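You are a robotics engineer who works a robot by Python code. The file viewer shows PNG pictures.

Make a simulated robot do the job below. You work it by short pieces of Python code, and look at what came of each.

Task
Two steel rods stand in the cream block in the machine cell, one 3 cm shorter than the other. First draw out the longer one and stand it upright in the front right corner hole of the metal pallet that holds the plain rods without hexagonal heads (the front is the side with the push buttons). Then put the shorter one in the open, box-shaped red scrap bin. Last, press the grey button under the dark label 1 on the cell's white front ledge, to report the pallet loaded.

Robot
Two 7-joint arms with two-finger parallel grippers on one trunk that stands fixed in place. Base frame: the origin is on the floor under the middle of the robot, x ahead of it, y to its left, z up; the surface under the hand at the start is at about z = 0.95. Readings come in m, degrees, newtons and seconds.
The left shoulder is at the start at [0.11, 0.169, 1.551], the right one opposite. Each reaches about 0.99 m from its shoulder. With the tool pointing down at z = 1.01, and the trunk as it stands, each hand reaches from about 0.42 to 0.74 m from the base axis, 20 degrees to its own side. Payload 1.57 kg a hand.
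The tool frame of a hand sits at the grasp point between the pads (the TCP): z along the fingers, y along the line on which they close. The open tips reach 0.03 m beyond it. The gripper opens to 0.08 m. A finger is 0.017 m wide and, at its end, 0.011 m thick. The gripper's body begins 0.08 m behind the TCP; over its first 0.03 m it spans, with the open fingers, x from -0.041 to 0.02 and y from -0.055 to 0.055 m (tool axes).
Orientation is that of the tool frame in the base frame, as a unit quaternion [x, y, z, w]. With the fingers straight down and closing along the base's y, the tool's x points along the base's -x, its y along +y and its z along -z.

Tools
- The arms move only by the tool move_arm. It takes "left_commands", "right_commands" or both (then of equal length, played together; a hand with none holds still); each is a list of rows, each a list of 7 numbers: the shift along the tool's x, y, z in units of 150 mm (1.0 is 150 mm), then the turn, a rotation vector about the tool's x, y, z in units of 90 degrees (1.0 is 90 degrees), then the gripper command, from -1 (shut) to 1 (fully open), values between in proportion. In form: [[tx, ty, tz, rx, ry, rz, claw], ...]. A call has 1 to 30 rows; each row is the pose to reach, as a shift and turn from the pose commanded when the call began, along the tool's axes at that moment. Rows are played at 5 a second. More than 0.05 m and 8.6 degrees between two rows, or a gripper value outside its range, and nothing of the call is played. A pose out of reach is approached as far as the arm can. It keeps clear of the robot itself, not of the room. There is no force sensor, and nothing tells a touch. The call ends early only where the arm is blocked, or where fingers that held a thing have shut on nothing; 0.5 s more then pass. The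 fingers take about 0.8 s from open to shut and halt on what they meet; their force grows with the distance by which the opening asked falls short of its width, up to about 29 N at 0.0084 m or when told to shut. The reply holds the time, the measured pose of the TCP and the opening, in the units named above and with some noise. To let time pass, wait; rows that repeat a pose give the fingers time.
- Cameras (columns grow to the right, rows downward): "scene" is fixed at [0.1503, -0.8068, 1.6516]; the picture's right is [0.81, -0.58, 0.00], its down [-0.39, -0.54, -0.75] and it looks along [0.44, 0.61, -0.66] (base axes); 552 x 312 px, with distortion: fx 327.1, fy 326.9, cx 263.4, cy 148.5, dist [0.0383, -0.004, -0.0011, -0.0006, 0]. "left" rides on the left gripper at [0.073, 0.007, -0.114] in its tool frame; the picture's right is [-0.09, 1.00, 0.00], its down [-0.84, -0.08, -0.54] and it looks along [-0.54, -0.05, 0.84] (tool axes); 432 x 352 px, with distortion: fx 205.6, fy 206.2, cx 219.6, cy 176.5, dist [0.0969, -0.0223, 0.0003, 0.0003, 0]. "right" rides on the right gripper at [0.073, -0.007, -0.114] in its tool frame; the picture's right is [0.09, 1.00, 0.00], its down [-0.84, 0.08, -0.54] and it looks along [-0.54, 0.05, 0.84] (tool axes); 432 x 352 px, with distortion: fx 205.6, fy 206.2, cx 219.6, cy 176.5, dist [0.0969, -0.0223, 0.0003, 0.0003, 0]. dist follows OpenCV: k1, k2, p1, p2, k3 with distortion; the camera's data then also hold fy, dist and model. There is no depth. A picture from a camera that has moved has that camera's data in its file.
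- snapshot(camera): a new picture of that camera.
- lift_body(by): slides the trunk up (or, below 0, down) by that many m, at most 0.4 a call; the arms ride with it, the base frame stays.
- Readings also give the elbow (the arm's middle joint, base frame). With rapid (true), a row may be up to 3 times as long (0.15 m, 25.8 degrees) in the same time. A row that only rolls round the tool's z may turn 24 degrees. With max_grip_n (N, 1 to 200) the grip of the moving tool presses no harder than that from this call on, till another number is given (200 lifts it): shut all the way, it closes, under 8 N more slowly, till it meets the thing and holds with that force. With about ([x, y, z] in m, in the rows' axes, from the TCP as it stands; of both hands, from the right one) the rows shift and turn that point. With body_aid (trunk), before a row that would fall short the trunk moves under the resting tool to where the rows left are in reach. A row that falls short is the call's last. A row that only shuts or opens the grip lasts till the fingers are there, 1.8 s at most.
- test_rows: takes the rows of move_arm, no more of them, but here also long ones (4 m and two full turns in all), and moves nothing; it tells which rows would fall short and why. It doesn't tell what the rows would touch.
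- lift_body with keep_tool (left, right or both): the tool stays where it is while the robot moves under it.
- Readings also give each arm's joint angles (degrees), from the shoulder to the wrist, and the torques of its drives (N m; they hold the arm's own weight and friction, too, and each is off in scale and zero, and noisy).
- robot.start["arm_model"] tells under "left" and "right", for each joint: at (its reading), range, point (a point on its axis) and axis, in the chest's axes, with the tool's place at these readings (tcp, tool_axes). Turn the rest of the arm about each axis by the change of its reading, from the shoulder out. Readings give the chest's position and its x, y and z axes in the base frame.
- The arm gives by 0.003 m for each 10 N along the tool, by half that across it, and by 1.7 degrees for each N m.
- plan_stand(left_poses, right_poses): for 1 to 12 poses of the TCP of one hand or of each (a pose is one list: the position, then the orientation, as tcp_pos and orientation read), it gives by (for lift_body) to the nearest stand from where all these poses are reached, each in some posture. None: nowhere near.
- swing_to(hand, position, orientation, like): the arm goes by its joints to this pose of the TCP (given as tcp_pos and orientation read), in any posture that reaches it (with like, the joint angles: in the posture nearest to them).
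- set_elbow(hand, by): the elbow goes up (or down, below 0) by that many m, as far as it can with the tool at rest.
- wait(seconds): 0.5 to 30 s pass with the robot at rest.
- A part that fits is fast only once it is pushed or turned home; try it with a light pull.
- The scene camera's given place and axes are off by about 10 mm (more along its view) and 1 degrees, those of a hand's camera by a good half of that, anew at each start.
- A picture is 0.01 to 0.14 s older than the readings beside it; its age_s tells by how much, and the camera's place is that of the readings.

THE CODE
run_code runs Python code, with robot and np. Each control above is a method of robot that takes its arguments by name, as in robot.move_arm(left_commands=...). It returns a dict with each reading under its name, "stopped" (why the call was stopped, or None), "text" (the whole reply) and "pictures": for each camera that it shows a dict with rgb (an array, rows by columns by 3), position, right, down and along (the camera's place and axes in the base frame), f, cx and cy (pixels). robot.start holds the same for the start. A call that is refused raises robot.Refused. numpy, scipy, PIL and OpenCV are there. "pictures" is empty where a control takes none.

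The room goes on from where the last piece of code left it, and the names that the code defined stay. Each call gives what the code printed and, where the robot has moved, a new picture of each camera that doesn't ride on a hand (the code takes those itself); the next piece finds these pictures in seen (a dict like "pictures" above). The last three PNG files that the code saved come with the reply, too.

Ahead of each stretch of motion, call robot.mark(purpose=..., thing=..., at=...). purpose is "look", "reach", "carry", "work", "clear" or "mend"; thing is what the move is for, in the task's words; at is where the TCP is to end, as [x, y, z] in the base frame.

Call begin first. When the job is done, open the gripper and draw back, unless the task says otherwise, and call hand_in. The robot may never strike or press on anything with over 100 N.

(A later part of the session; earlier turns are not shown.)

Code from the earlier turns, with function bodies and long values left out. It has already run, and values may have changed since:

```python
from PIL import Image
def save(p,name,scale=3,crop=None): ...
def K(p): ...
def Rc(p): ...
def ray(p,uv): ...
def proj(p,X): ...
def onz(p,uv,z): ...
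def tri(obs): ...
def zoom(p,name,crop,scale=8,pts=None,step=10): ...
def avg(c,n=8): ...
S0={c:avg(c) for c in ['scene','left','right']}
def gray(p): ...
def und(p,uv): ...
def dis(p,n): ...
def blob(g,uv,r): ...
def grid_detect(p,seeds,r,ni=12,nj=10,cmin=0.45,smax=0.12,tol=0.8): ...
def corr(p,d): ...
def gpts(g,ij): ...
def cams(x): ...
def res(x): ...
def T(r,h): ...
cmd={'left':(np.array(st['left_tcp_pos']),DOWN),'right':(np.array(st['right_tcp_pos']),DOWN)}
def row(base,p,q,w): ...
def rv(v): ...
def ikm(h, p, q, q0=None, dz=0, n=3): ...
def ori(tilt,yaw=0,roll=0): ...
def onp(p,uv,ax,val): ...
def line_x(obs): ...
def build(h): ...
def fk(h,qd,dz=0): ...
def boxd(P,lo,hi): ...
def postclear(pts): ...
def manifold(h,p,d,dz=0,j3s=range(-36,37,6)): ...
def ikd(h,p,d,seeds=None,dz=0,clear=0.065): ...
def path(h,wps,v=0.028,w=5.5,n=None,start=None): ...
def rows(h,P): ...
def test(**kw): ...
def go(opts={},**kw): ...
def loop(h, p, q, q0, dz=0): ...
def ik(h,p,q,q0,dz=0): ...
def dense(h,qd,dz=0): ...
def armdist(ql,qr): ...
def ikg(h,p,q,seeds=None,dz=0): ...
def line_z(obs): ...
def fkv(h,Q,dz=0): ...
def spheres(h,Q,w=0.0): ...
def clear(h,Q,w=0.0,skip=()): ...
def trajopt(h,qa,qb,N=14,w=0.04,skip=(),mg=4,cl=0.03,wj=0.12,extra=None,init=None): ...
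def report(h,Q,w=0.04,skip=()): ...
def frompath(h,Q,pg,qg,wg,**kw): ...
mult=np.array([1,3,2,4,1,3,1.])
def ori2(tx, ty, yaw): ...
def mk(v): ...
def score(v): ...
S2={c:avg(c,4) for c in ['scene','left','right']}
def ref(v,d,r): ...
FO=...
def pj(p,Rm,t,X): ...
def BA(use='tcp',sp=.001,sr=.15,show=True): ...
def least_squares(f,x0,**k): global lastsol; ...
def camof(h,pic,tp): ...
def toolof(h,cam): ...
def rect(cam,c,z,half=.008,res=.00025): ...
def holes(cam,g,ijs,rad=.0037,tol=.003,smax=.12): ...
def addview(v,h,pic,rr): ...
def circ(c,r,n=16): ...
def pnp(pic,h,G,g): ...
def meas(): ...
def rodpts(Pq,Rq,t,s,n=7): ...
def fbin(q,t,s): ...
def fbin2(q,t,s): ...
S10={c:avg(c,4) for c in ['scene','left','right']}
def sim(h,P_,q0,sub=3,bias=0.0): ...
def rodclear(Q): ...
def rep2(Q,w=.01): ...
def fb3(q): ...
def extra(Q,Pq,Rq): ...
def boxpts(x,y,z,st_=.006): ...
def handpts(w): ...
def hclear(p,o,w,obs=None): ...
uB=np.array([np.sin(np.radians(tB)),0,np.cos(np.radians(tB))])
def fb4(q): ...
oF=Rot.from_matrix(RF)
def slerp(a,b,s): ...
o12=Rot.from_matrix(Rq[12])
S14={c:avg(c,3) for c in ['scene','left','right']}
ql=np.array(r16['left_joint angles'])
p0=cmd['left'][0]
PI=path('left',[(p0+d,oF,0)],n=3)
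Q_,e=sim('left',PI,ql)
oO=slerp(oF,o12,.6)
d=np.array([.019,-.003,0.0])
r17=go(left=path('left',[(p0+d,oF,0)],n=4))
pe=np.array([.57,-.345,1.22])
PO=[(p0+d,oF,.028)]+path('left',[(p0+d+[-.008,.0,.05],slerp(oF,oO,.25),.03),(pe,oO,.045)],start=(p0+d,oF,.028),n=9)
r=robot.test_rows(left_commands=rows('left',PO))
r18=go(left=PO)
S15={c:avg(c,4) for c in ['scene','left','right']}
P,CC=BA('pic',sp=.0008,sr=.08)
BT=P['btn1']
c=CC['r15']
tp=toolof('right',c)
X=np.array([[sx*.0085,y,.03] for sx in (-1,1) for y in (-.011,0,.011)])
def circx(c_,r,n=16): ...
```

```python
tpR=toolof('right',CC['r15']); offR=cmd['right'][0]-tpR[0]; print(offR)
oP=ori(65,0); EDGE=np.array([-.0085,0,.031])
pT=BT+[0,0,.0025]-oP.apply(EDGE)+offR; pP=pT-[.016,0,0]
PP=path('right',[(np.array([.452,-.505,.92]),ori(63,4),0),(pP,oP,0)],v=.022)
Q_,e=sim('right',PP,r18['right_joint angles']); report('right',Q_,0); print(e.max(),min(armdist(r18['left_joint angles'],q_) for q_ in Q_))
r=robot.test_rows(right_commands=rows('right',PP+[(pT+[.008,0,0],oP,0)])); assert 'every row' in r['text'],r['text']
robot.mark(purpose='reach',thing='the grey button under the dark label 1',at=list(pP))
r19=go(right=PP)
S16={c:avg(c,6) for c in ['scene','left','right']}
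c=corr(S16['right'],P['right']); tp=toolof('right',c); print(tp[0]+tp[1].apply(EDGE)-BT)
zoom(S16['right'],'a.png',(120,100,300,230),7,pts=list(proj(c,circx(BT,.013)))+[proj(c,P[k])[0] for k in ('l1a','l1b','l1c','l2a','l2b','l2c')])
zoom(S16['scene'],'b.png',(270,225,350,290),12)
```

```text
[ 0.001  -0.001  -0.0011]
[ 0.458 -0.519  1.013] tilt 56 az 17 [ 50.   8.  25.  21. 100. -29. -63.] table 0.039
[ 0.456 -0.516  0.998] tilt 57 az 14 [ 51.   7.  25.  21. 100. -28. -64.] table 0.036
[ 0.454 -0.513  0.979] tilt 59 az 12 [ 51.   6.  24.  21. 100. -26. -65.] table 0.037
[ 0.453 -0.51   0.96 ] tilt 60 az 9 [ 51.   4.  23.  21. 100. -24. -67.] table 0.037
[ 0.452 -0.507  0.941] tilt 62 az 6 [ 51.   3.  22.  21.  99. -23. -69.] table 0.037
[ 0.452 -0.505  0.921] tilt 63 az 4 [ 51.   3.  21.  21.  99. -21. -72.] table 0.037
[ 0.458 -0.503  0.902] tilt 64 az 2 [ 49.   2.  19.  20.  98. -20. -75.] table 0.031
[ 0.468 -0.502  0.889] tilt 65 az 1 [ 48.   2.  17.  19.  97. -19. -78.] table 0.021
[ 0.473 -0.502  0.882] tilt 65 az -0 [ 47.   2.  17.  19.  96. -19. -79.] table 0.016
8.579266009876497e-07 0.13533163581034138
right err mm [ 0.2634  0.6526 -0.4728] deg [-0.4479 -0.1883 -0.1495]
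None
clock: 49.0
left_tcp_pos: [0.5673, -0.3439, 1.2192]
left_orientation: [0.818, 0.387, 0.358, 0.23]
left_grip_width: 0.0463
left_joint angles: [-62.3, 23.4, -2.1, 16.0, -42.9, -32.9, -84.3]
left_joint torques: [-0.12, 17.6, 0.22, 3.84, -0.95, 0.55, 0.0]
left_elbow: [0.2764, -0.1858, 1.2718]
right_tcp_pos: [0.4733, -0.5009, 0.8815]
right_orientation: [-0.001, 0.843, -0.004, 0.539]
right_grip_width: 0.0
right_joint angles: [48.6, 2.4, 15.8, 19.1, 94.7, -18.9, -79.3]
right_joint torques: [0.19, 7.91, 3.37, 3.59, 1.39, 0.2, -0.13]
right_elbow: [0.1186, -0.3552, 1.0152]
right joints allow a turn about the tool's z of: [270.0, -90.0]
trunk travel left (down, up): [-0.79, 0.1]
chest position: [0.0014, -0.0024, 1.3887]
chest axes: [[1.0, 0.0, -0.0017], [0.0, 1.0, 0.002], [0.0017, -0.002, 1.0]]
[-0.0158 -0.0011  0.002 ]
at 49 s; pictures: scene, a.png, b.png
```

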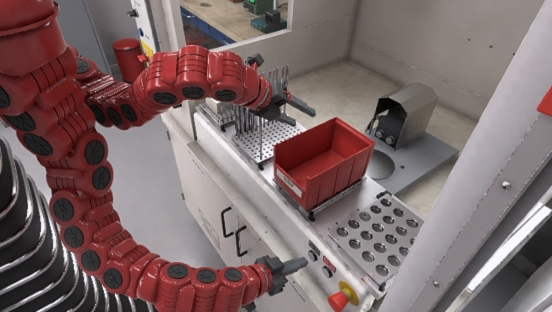

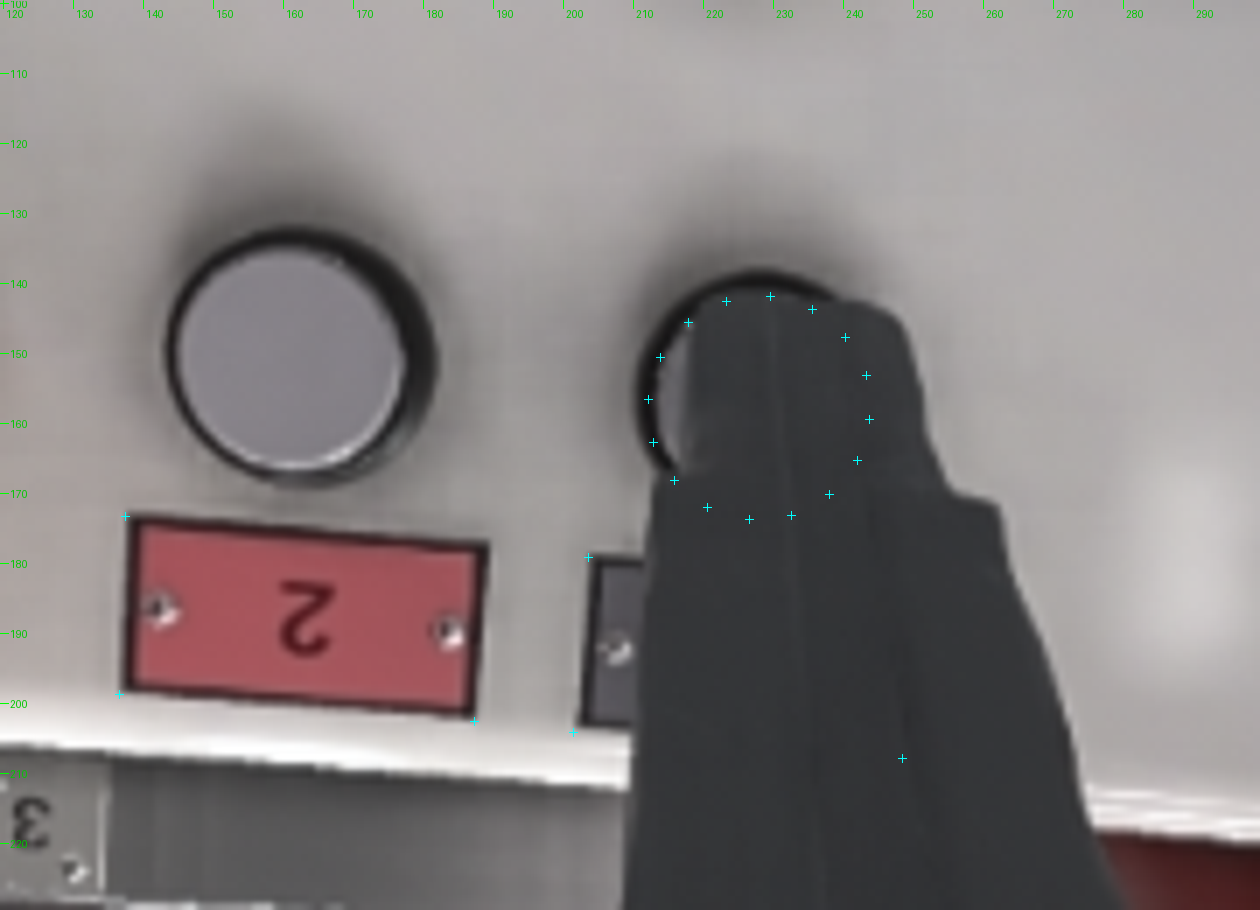

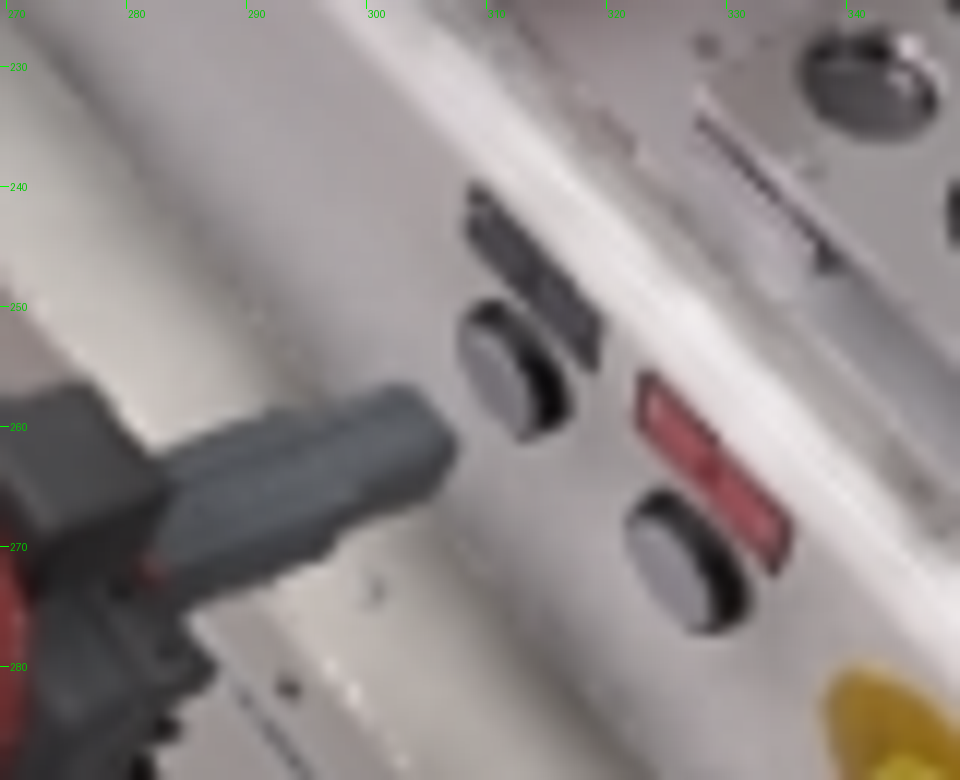

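```python
pc=pP+[0,.002,-.0012]
robot.mark(purpose='work',thing='the grey button under the dark label 1',at=list(pc+[.022,0,0]))
r20=go(right=[(pc+[d,0,0],oP,0) for d in (.005,.011,.015,.018,.0205,.022)])
S17={c:avg(c,6) for c in ['scene','right']}
c=corr(S17['right'],P['right']); tp=toolof('right',c); print(tp[0]+tp[1].apply(EDGE)-BT)
def force(h,ra,rb):
    q=np.array(rb[h+'_joint angles']); Pq,Rq,_=fkv(h,np.vstack([q,q+np.eye(7)*1e-3])); X=Pq+Rq@EDGE; J=(X[1:]-X[0])/np.radians(1e-3)
    dt=np.array(rb[h+'_joint torques'])-np.array(ra[h+'_joint torques']); print('dtau',dt)
    for Jx in (J,J/mult[:,None]):
        f=np.linalg.lstsq(Jx,dt,rcond=None); print(f[0],f[1])
force('right',r19,r20)
zoom(S17['right'],'a.png',(120,100,300,230),7,pts=[proj(c,P[k])[0] for k in ('l1a','l1b','l1c','l2a','l2b','l2c')])
zoom(S17['scene'],'b.png',(285,230,345,285),16)
```

```text
right err mm [-3.8366 -0.3474 -0.2728] deg [-0.3514  0.0664 -0.088 ]
None
clock: 50.5
left_tcp_pos: [0.5667, -0.3443, 1.2187]
left_orientation: [0.818, 0.387, 0.358, 0.23]
left_grip_width: 0.0463
left_joint angles: [-62.3, 23.4, -2.1, 16.0, -42.9, -32.9, -84.3]
left_joint torques: [0.22, 17.49, 0.3, 3.65, -0.86, 0.52, 0.02]
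left_elbow: [0.2764, -0.1858, 1.2718]
right_tcp_pos: [0.4912, -0.4999, 0.8805]
right_orientation: [-0.001, 0.844, -0.003, 0.537]
right_grip_width: 0.0
right_joint angles: [46.1, 3.0, 15.1, 18.6, 92.6, -18.4, -78.3]
right_joint torques: [-2.11, 15.64, 0.05, 9.02, 2.16, 0.83, -0.12]
right_elbow: [0.1338, -0.3523, 1.0141]
right joints allow a turn about the tool's z of: [260.0, -90.0]
trunk travel left (down, up): [-0.79, 0.1]
chest position: [0.0012, -0.0029, 1.3891]
chest axes: [[1.0, -0.0002, -0.001], [0.0002, 1.0, 0.0019], [0.001, -0.0019, 1.0]]
[ 0.0031 -0.0008  0.0008]
dtau [-2.3   7.73 -3.32  5.43  0.77  0.63  0.01]
[ 7.4844 -0.8923 -0.1807] [0.1323]
[11.0768 -2.0977  6.6367] [4.4889]
at 51 s; pictures: scene, a.png, b.png
```

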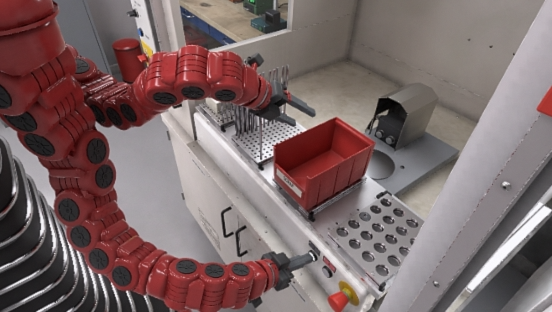

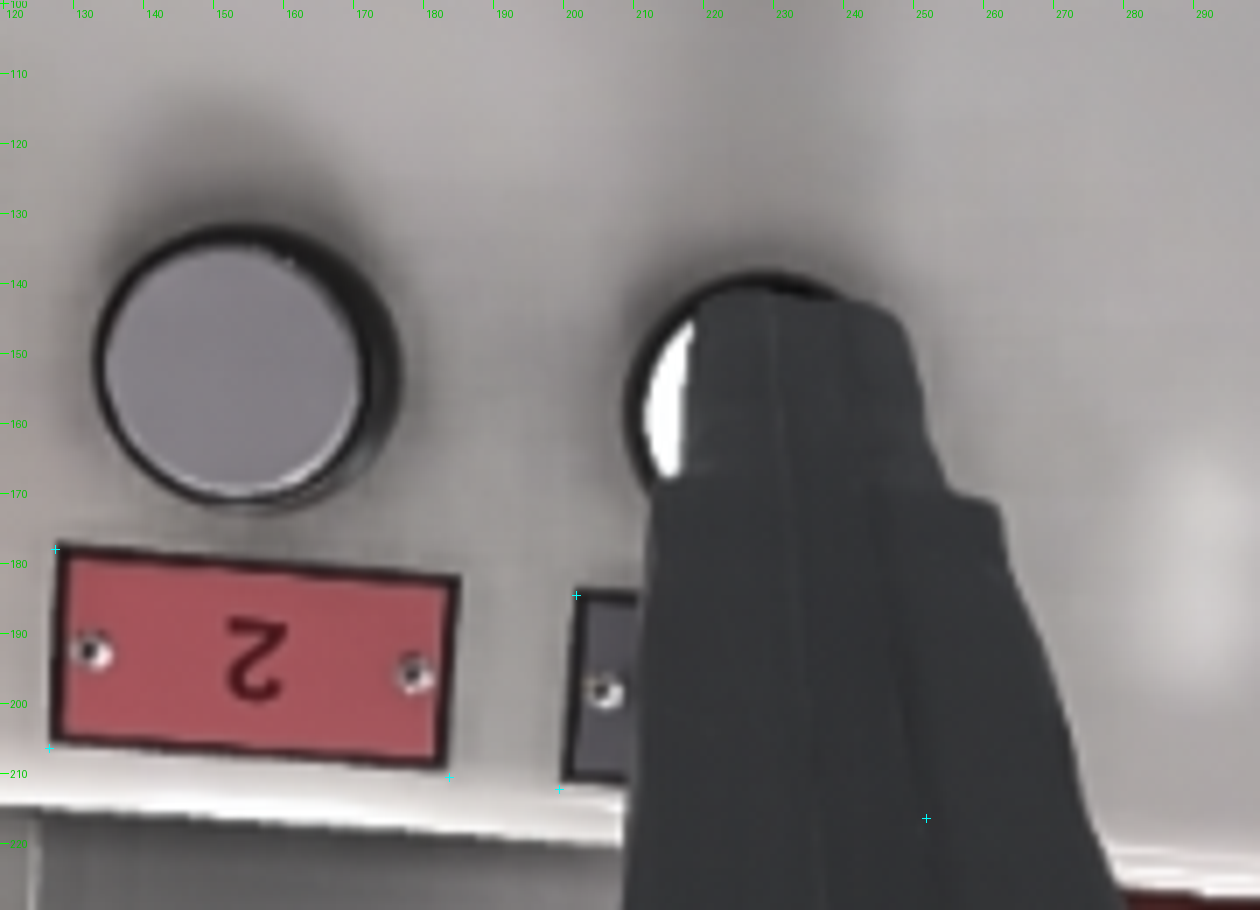

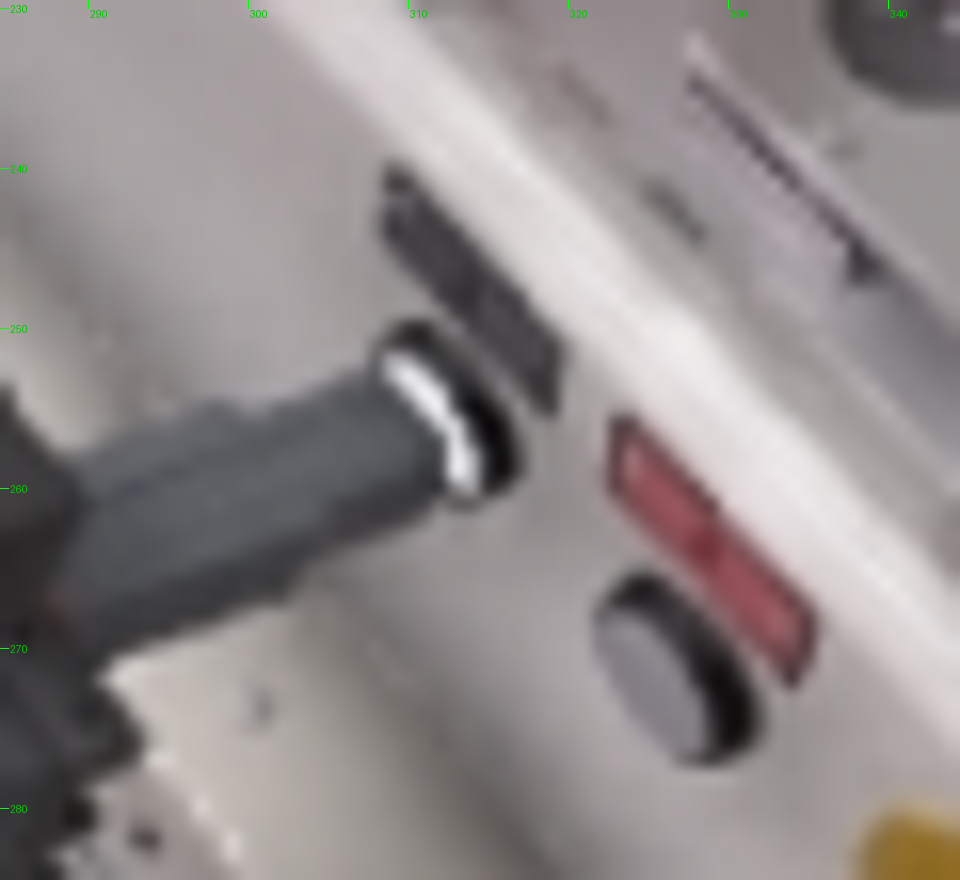

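```python
pe=np.array([.395,-.5,.92])
PE=path('right',[(pc+[-.015,0,.002],oP,0.0),(pe,oP,.08)],n=8)
r=robot.test_rows(right_commands=rows('right',PE)); assert 'every row' in r['text'],r['text']
robot.mark(purpose='clear',thing='the grey button under the dark label 1',at=list(pe))
r21=go(right=PE)
S18={c:avg(c,6) for c in ['scene','left','right']}
crop=(185,40,400,312)
a=np.hstack([S0['scene']['rgb'][40:312,185:400],S18['scene']['rgb'][40:312,185:400]])
Image.fromarray(a).resize((a.shape[1]*4,a.shape[0]*4),Image.BICUBIC).save('a.png')
save(S18['left'],'b.png',2.5); save(S18['right'],'c.png',2.5)
c=corr(S18['left'],P['left']); print([onz(c,uv,.982) for uv in [(195.5,107),(163,180)]])
```

```text
right err mm [ 0.9  2.1 -1.5] deg [-0.5451  0.0049 -0.2113]
None
clock: 52.5
left_tcp_pos: [0.5684, -0.3437, 1.2205]
left_orientation: [0.818, 0.387, 0.358, 0.23]
left_grip_width: 0.0463
left_joint angles: [-62.3, 23.4, -2.1, 16.0, -42.9, -32.8, -84.2]
left_joint torques: [-0.06, 17.38, 0.32, 3.22, -0.94, 0.55, -0.04]
left_elbow: [0.2792, -0.1837, 1.2767]
right_tcp_pos: [0.3959, -0.4979, 0.9185]
right_orientation: [-0.001, 0.843, -0.005, 0.537]
right_grip_width: 0.0797
right_joint angles: [60.3, 0.1, 21.3, 22.7, 103.8, -20.9, -75.9]
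right_joint torques: [0.48, 7.19, 3.23, 3.38, 1.59, 0.35, -0.19]
right_elbow: [0.0501, -0.3433, 1.0377]
right joints allow a turn about the tool's z of: [260.0, -90.0]
trunk travel left (down, up): [-0.79, 0.1]
chest position: [0.0017, -0.0034, 1.3901]
chest axes: [[1.0, 0.0, -0.0014], [0.0, 1.0, 0.0019], [0.0014, -0.0019, 1.0]]
[array([ 0.7601, -0.3656,  0.982 ]), array([ 0.6081, -0.3882,  0.982 ])]
at 53 s; pictures: scene, a.png, b.png, c.png
```

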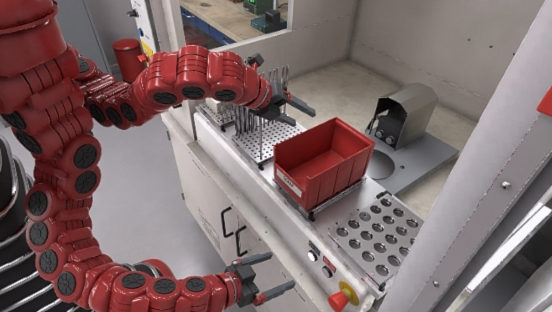

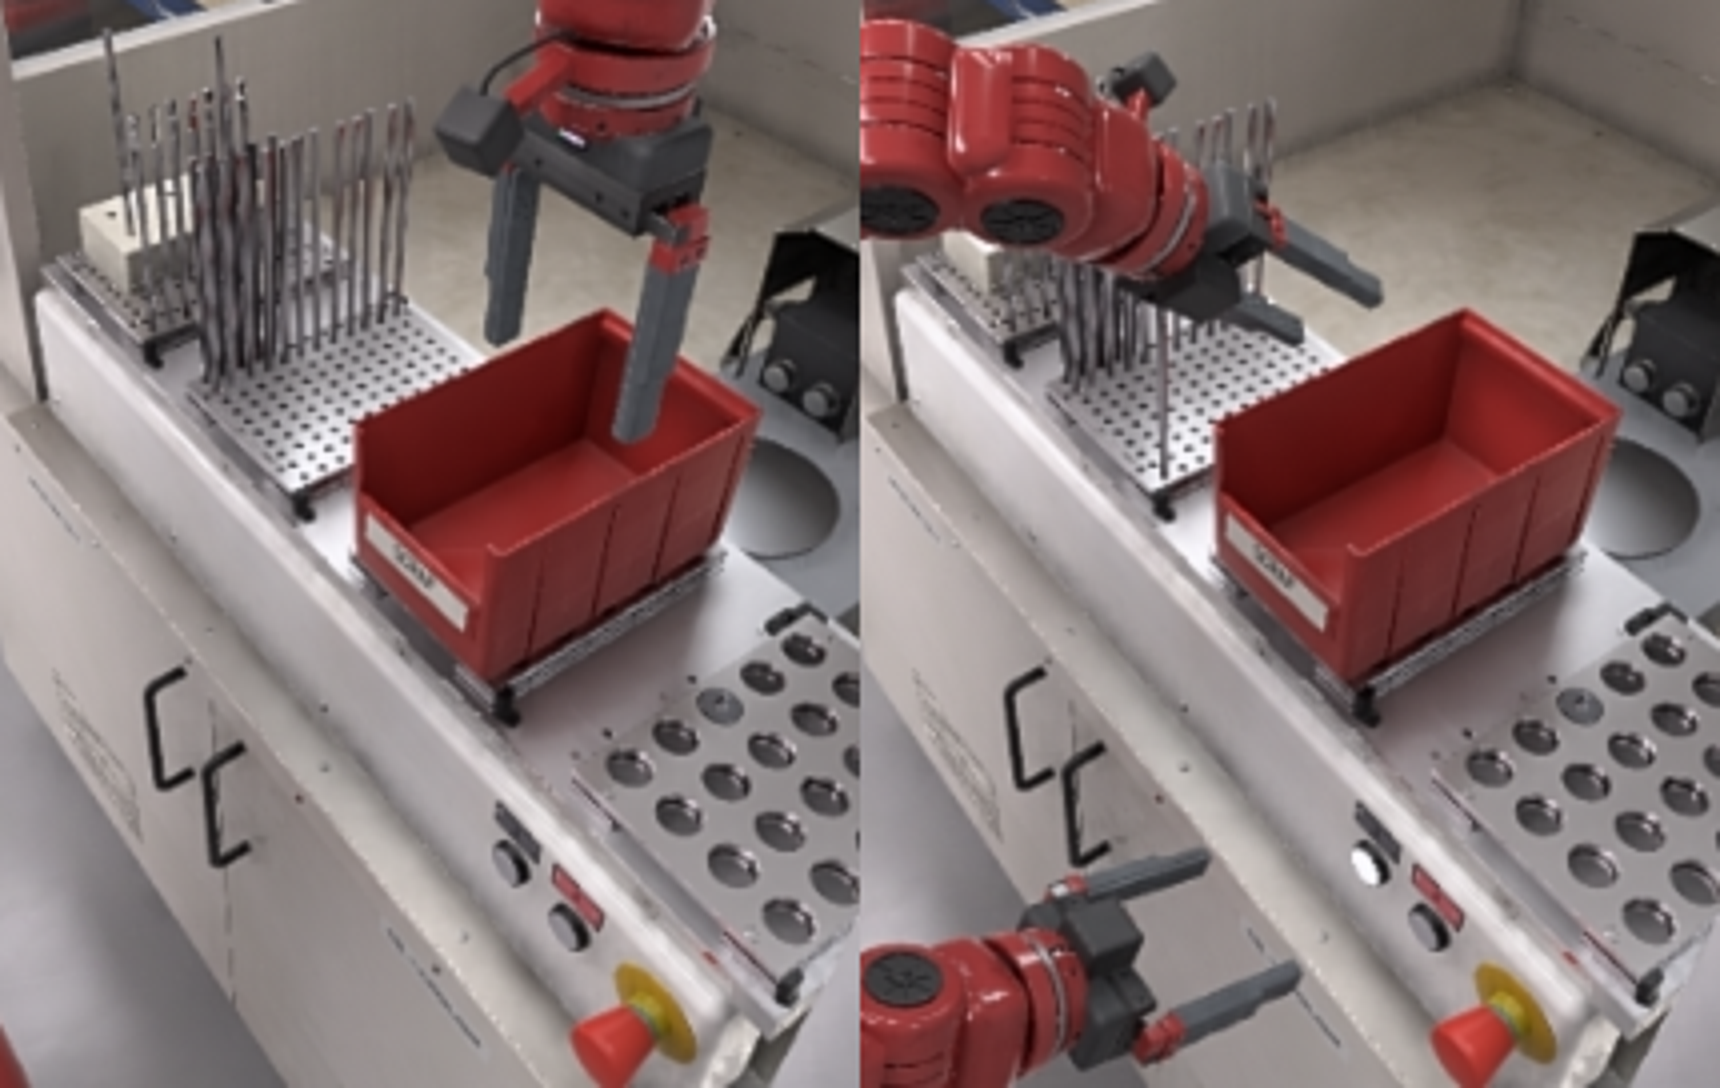

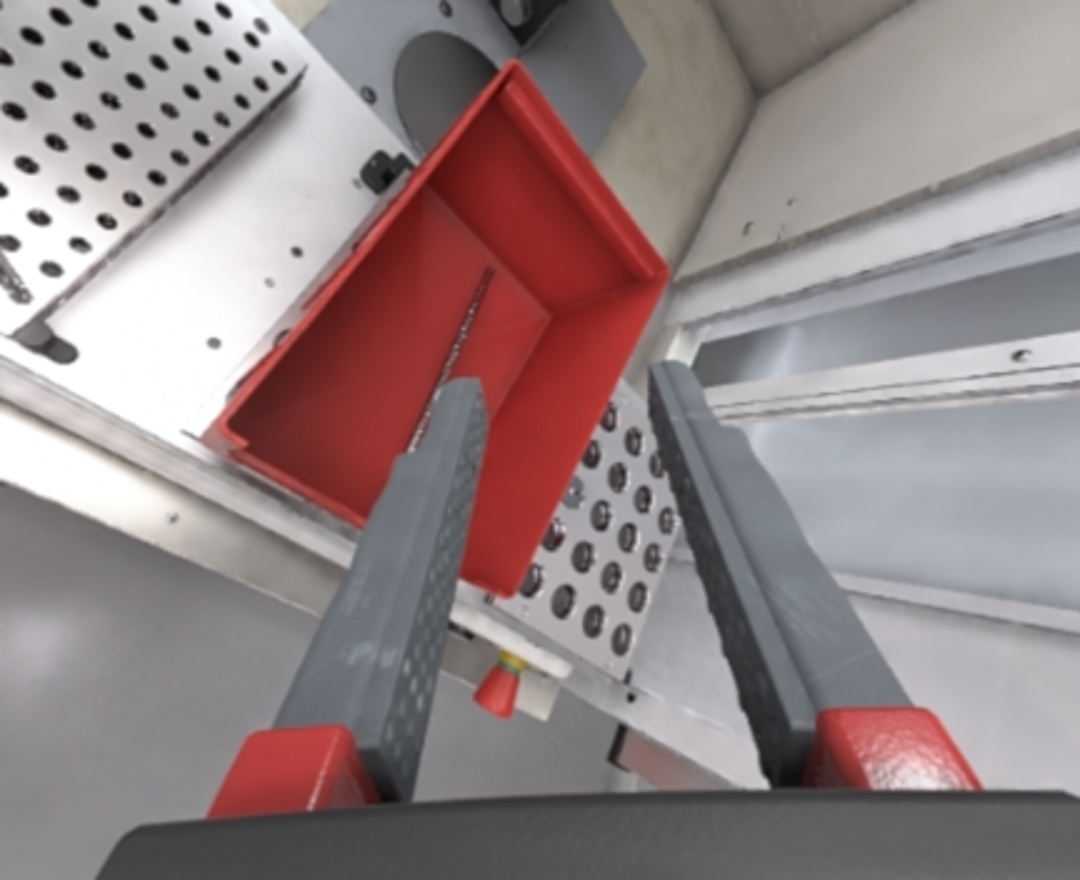

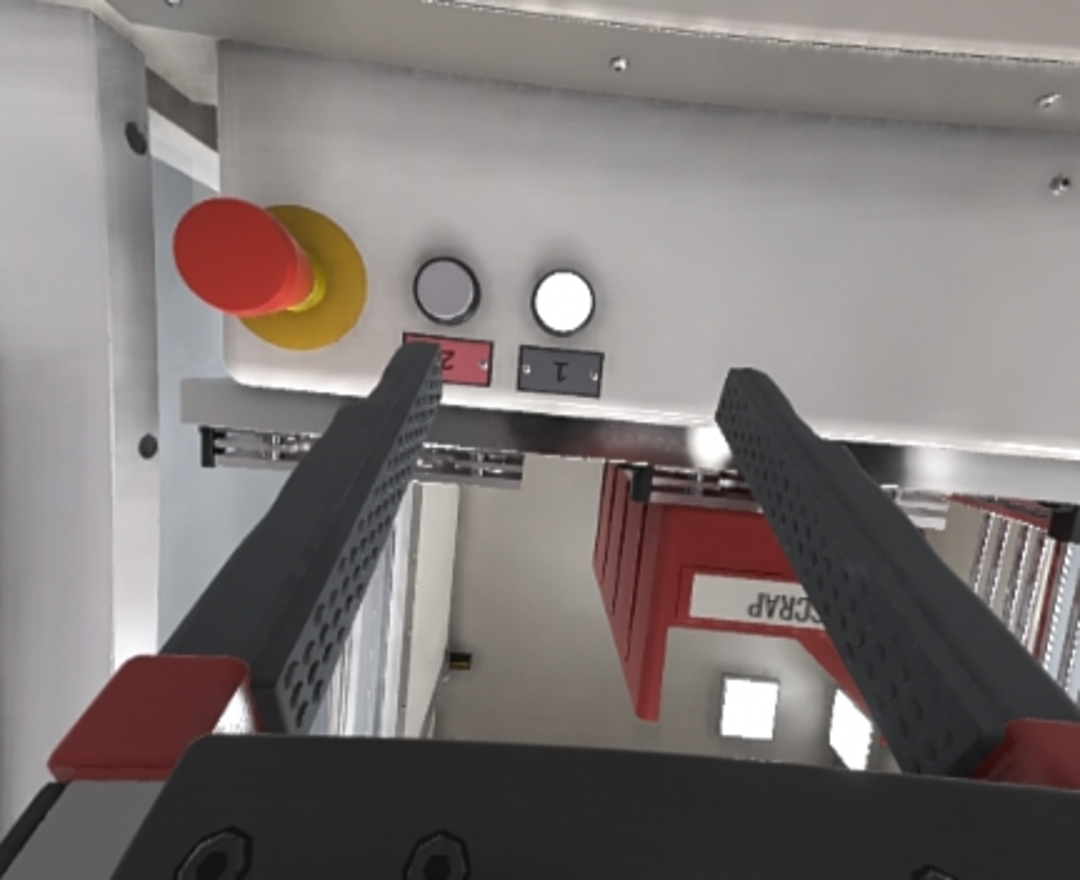

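Request:
hand_in()

```text
Handed in.
```

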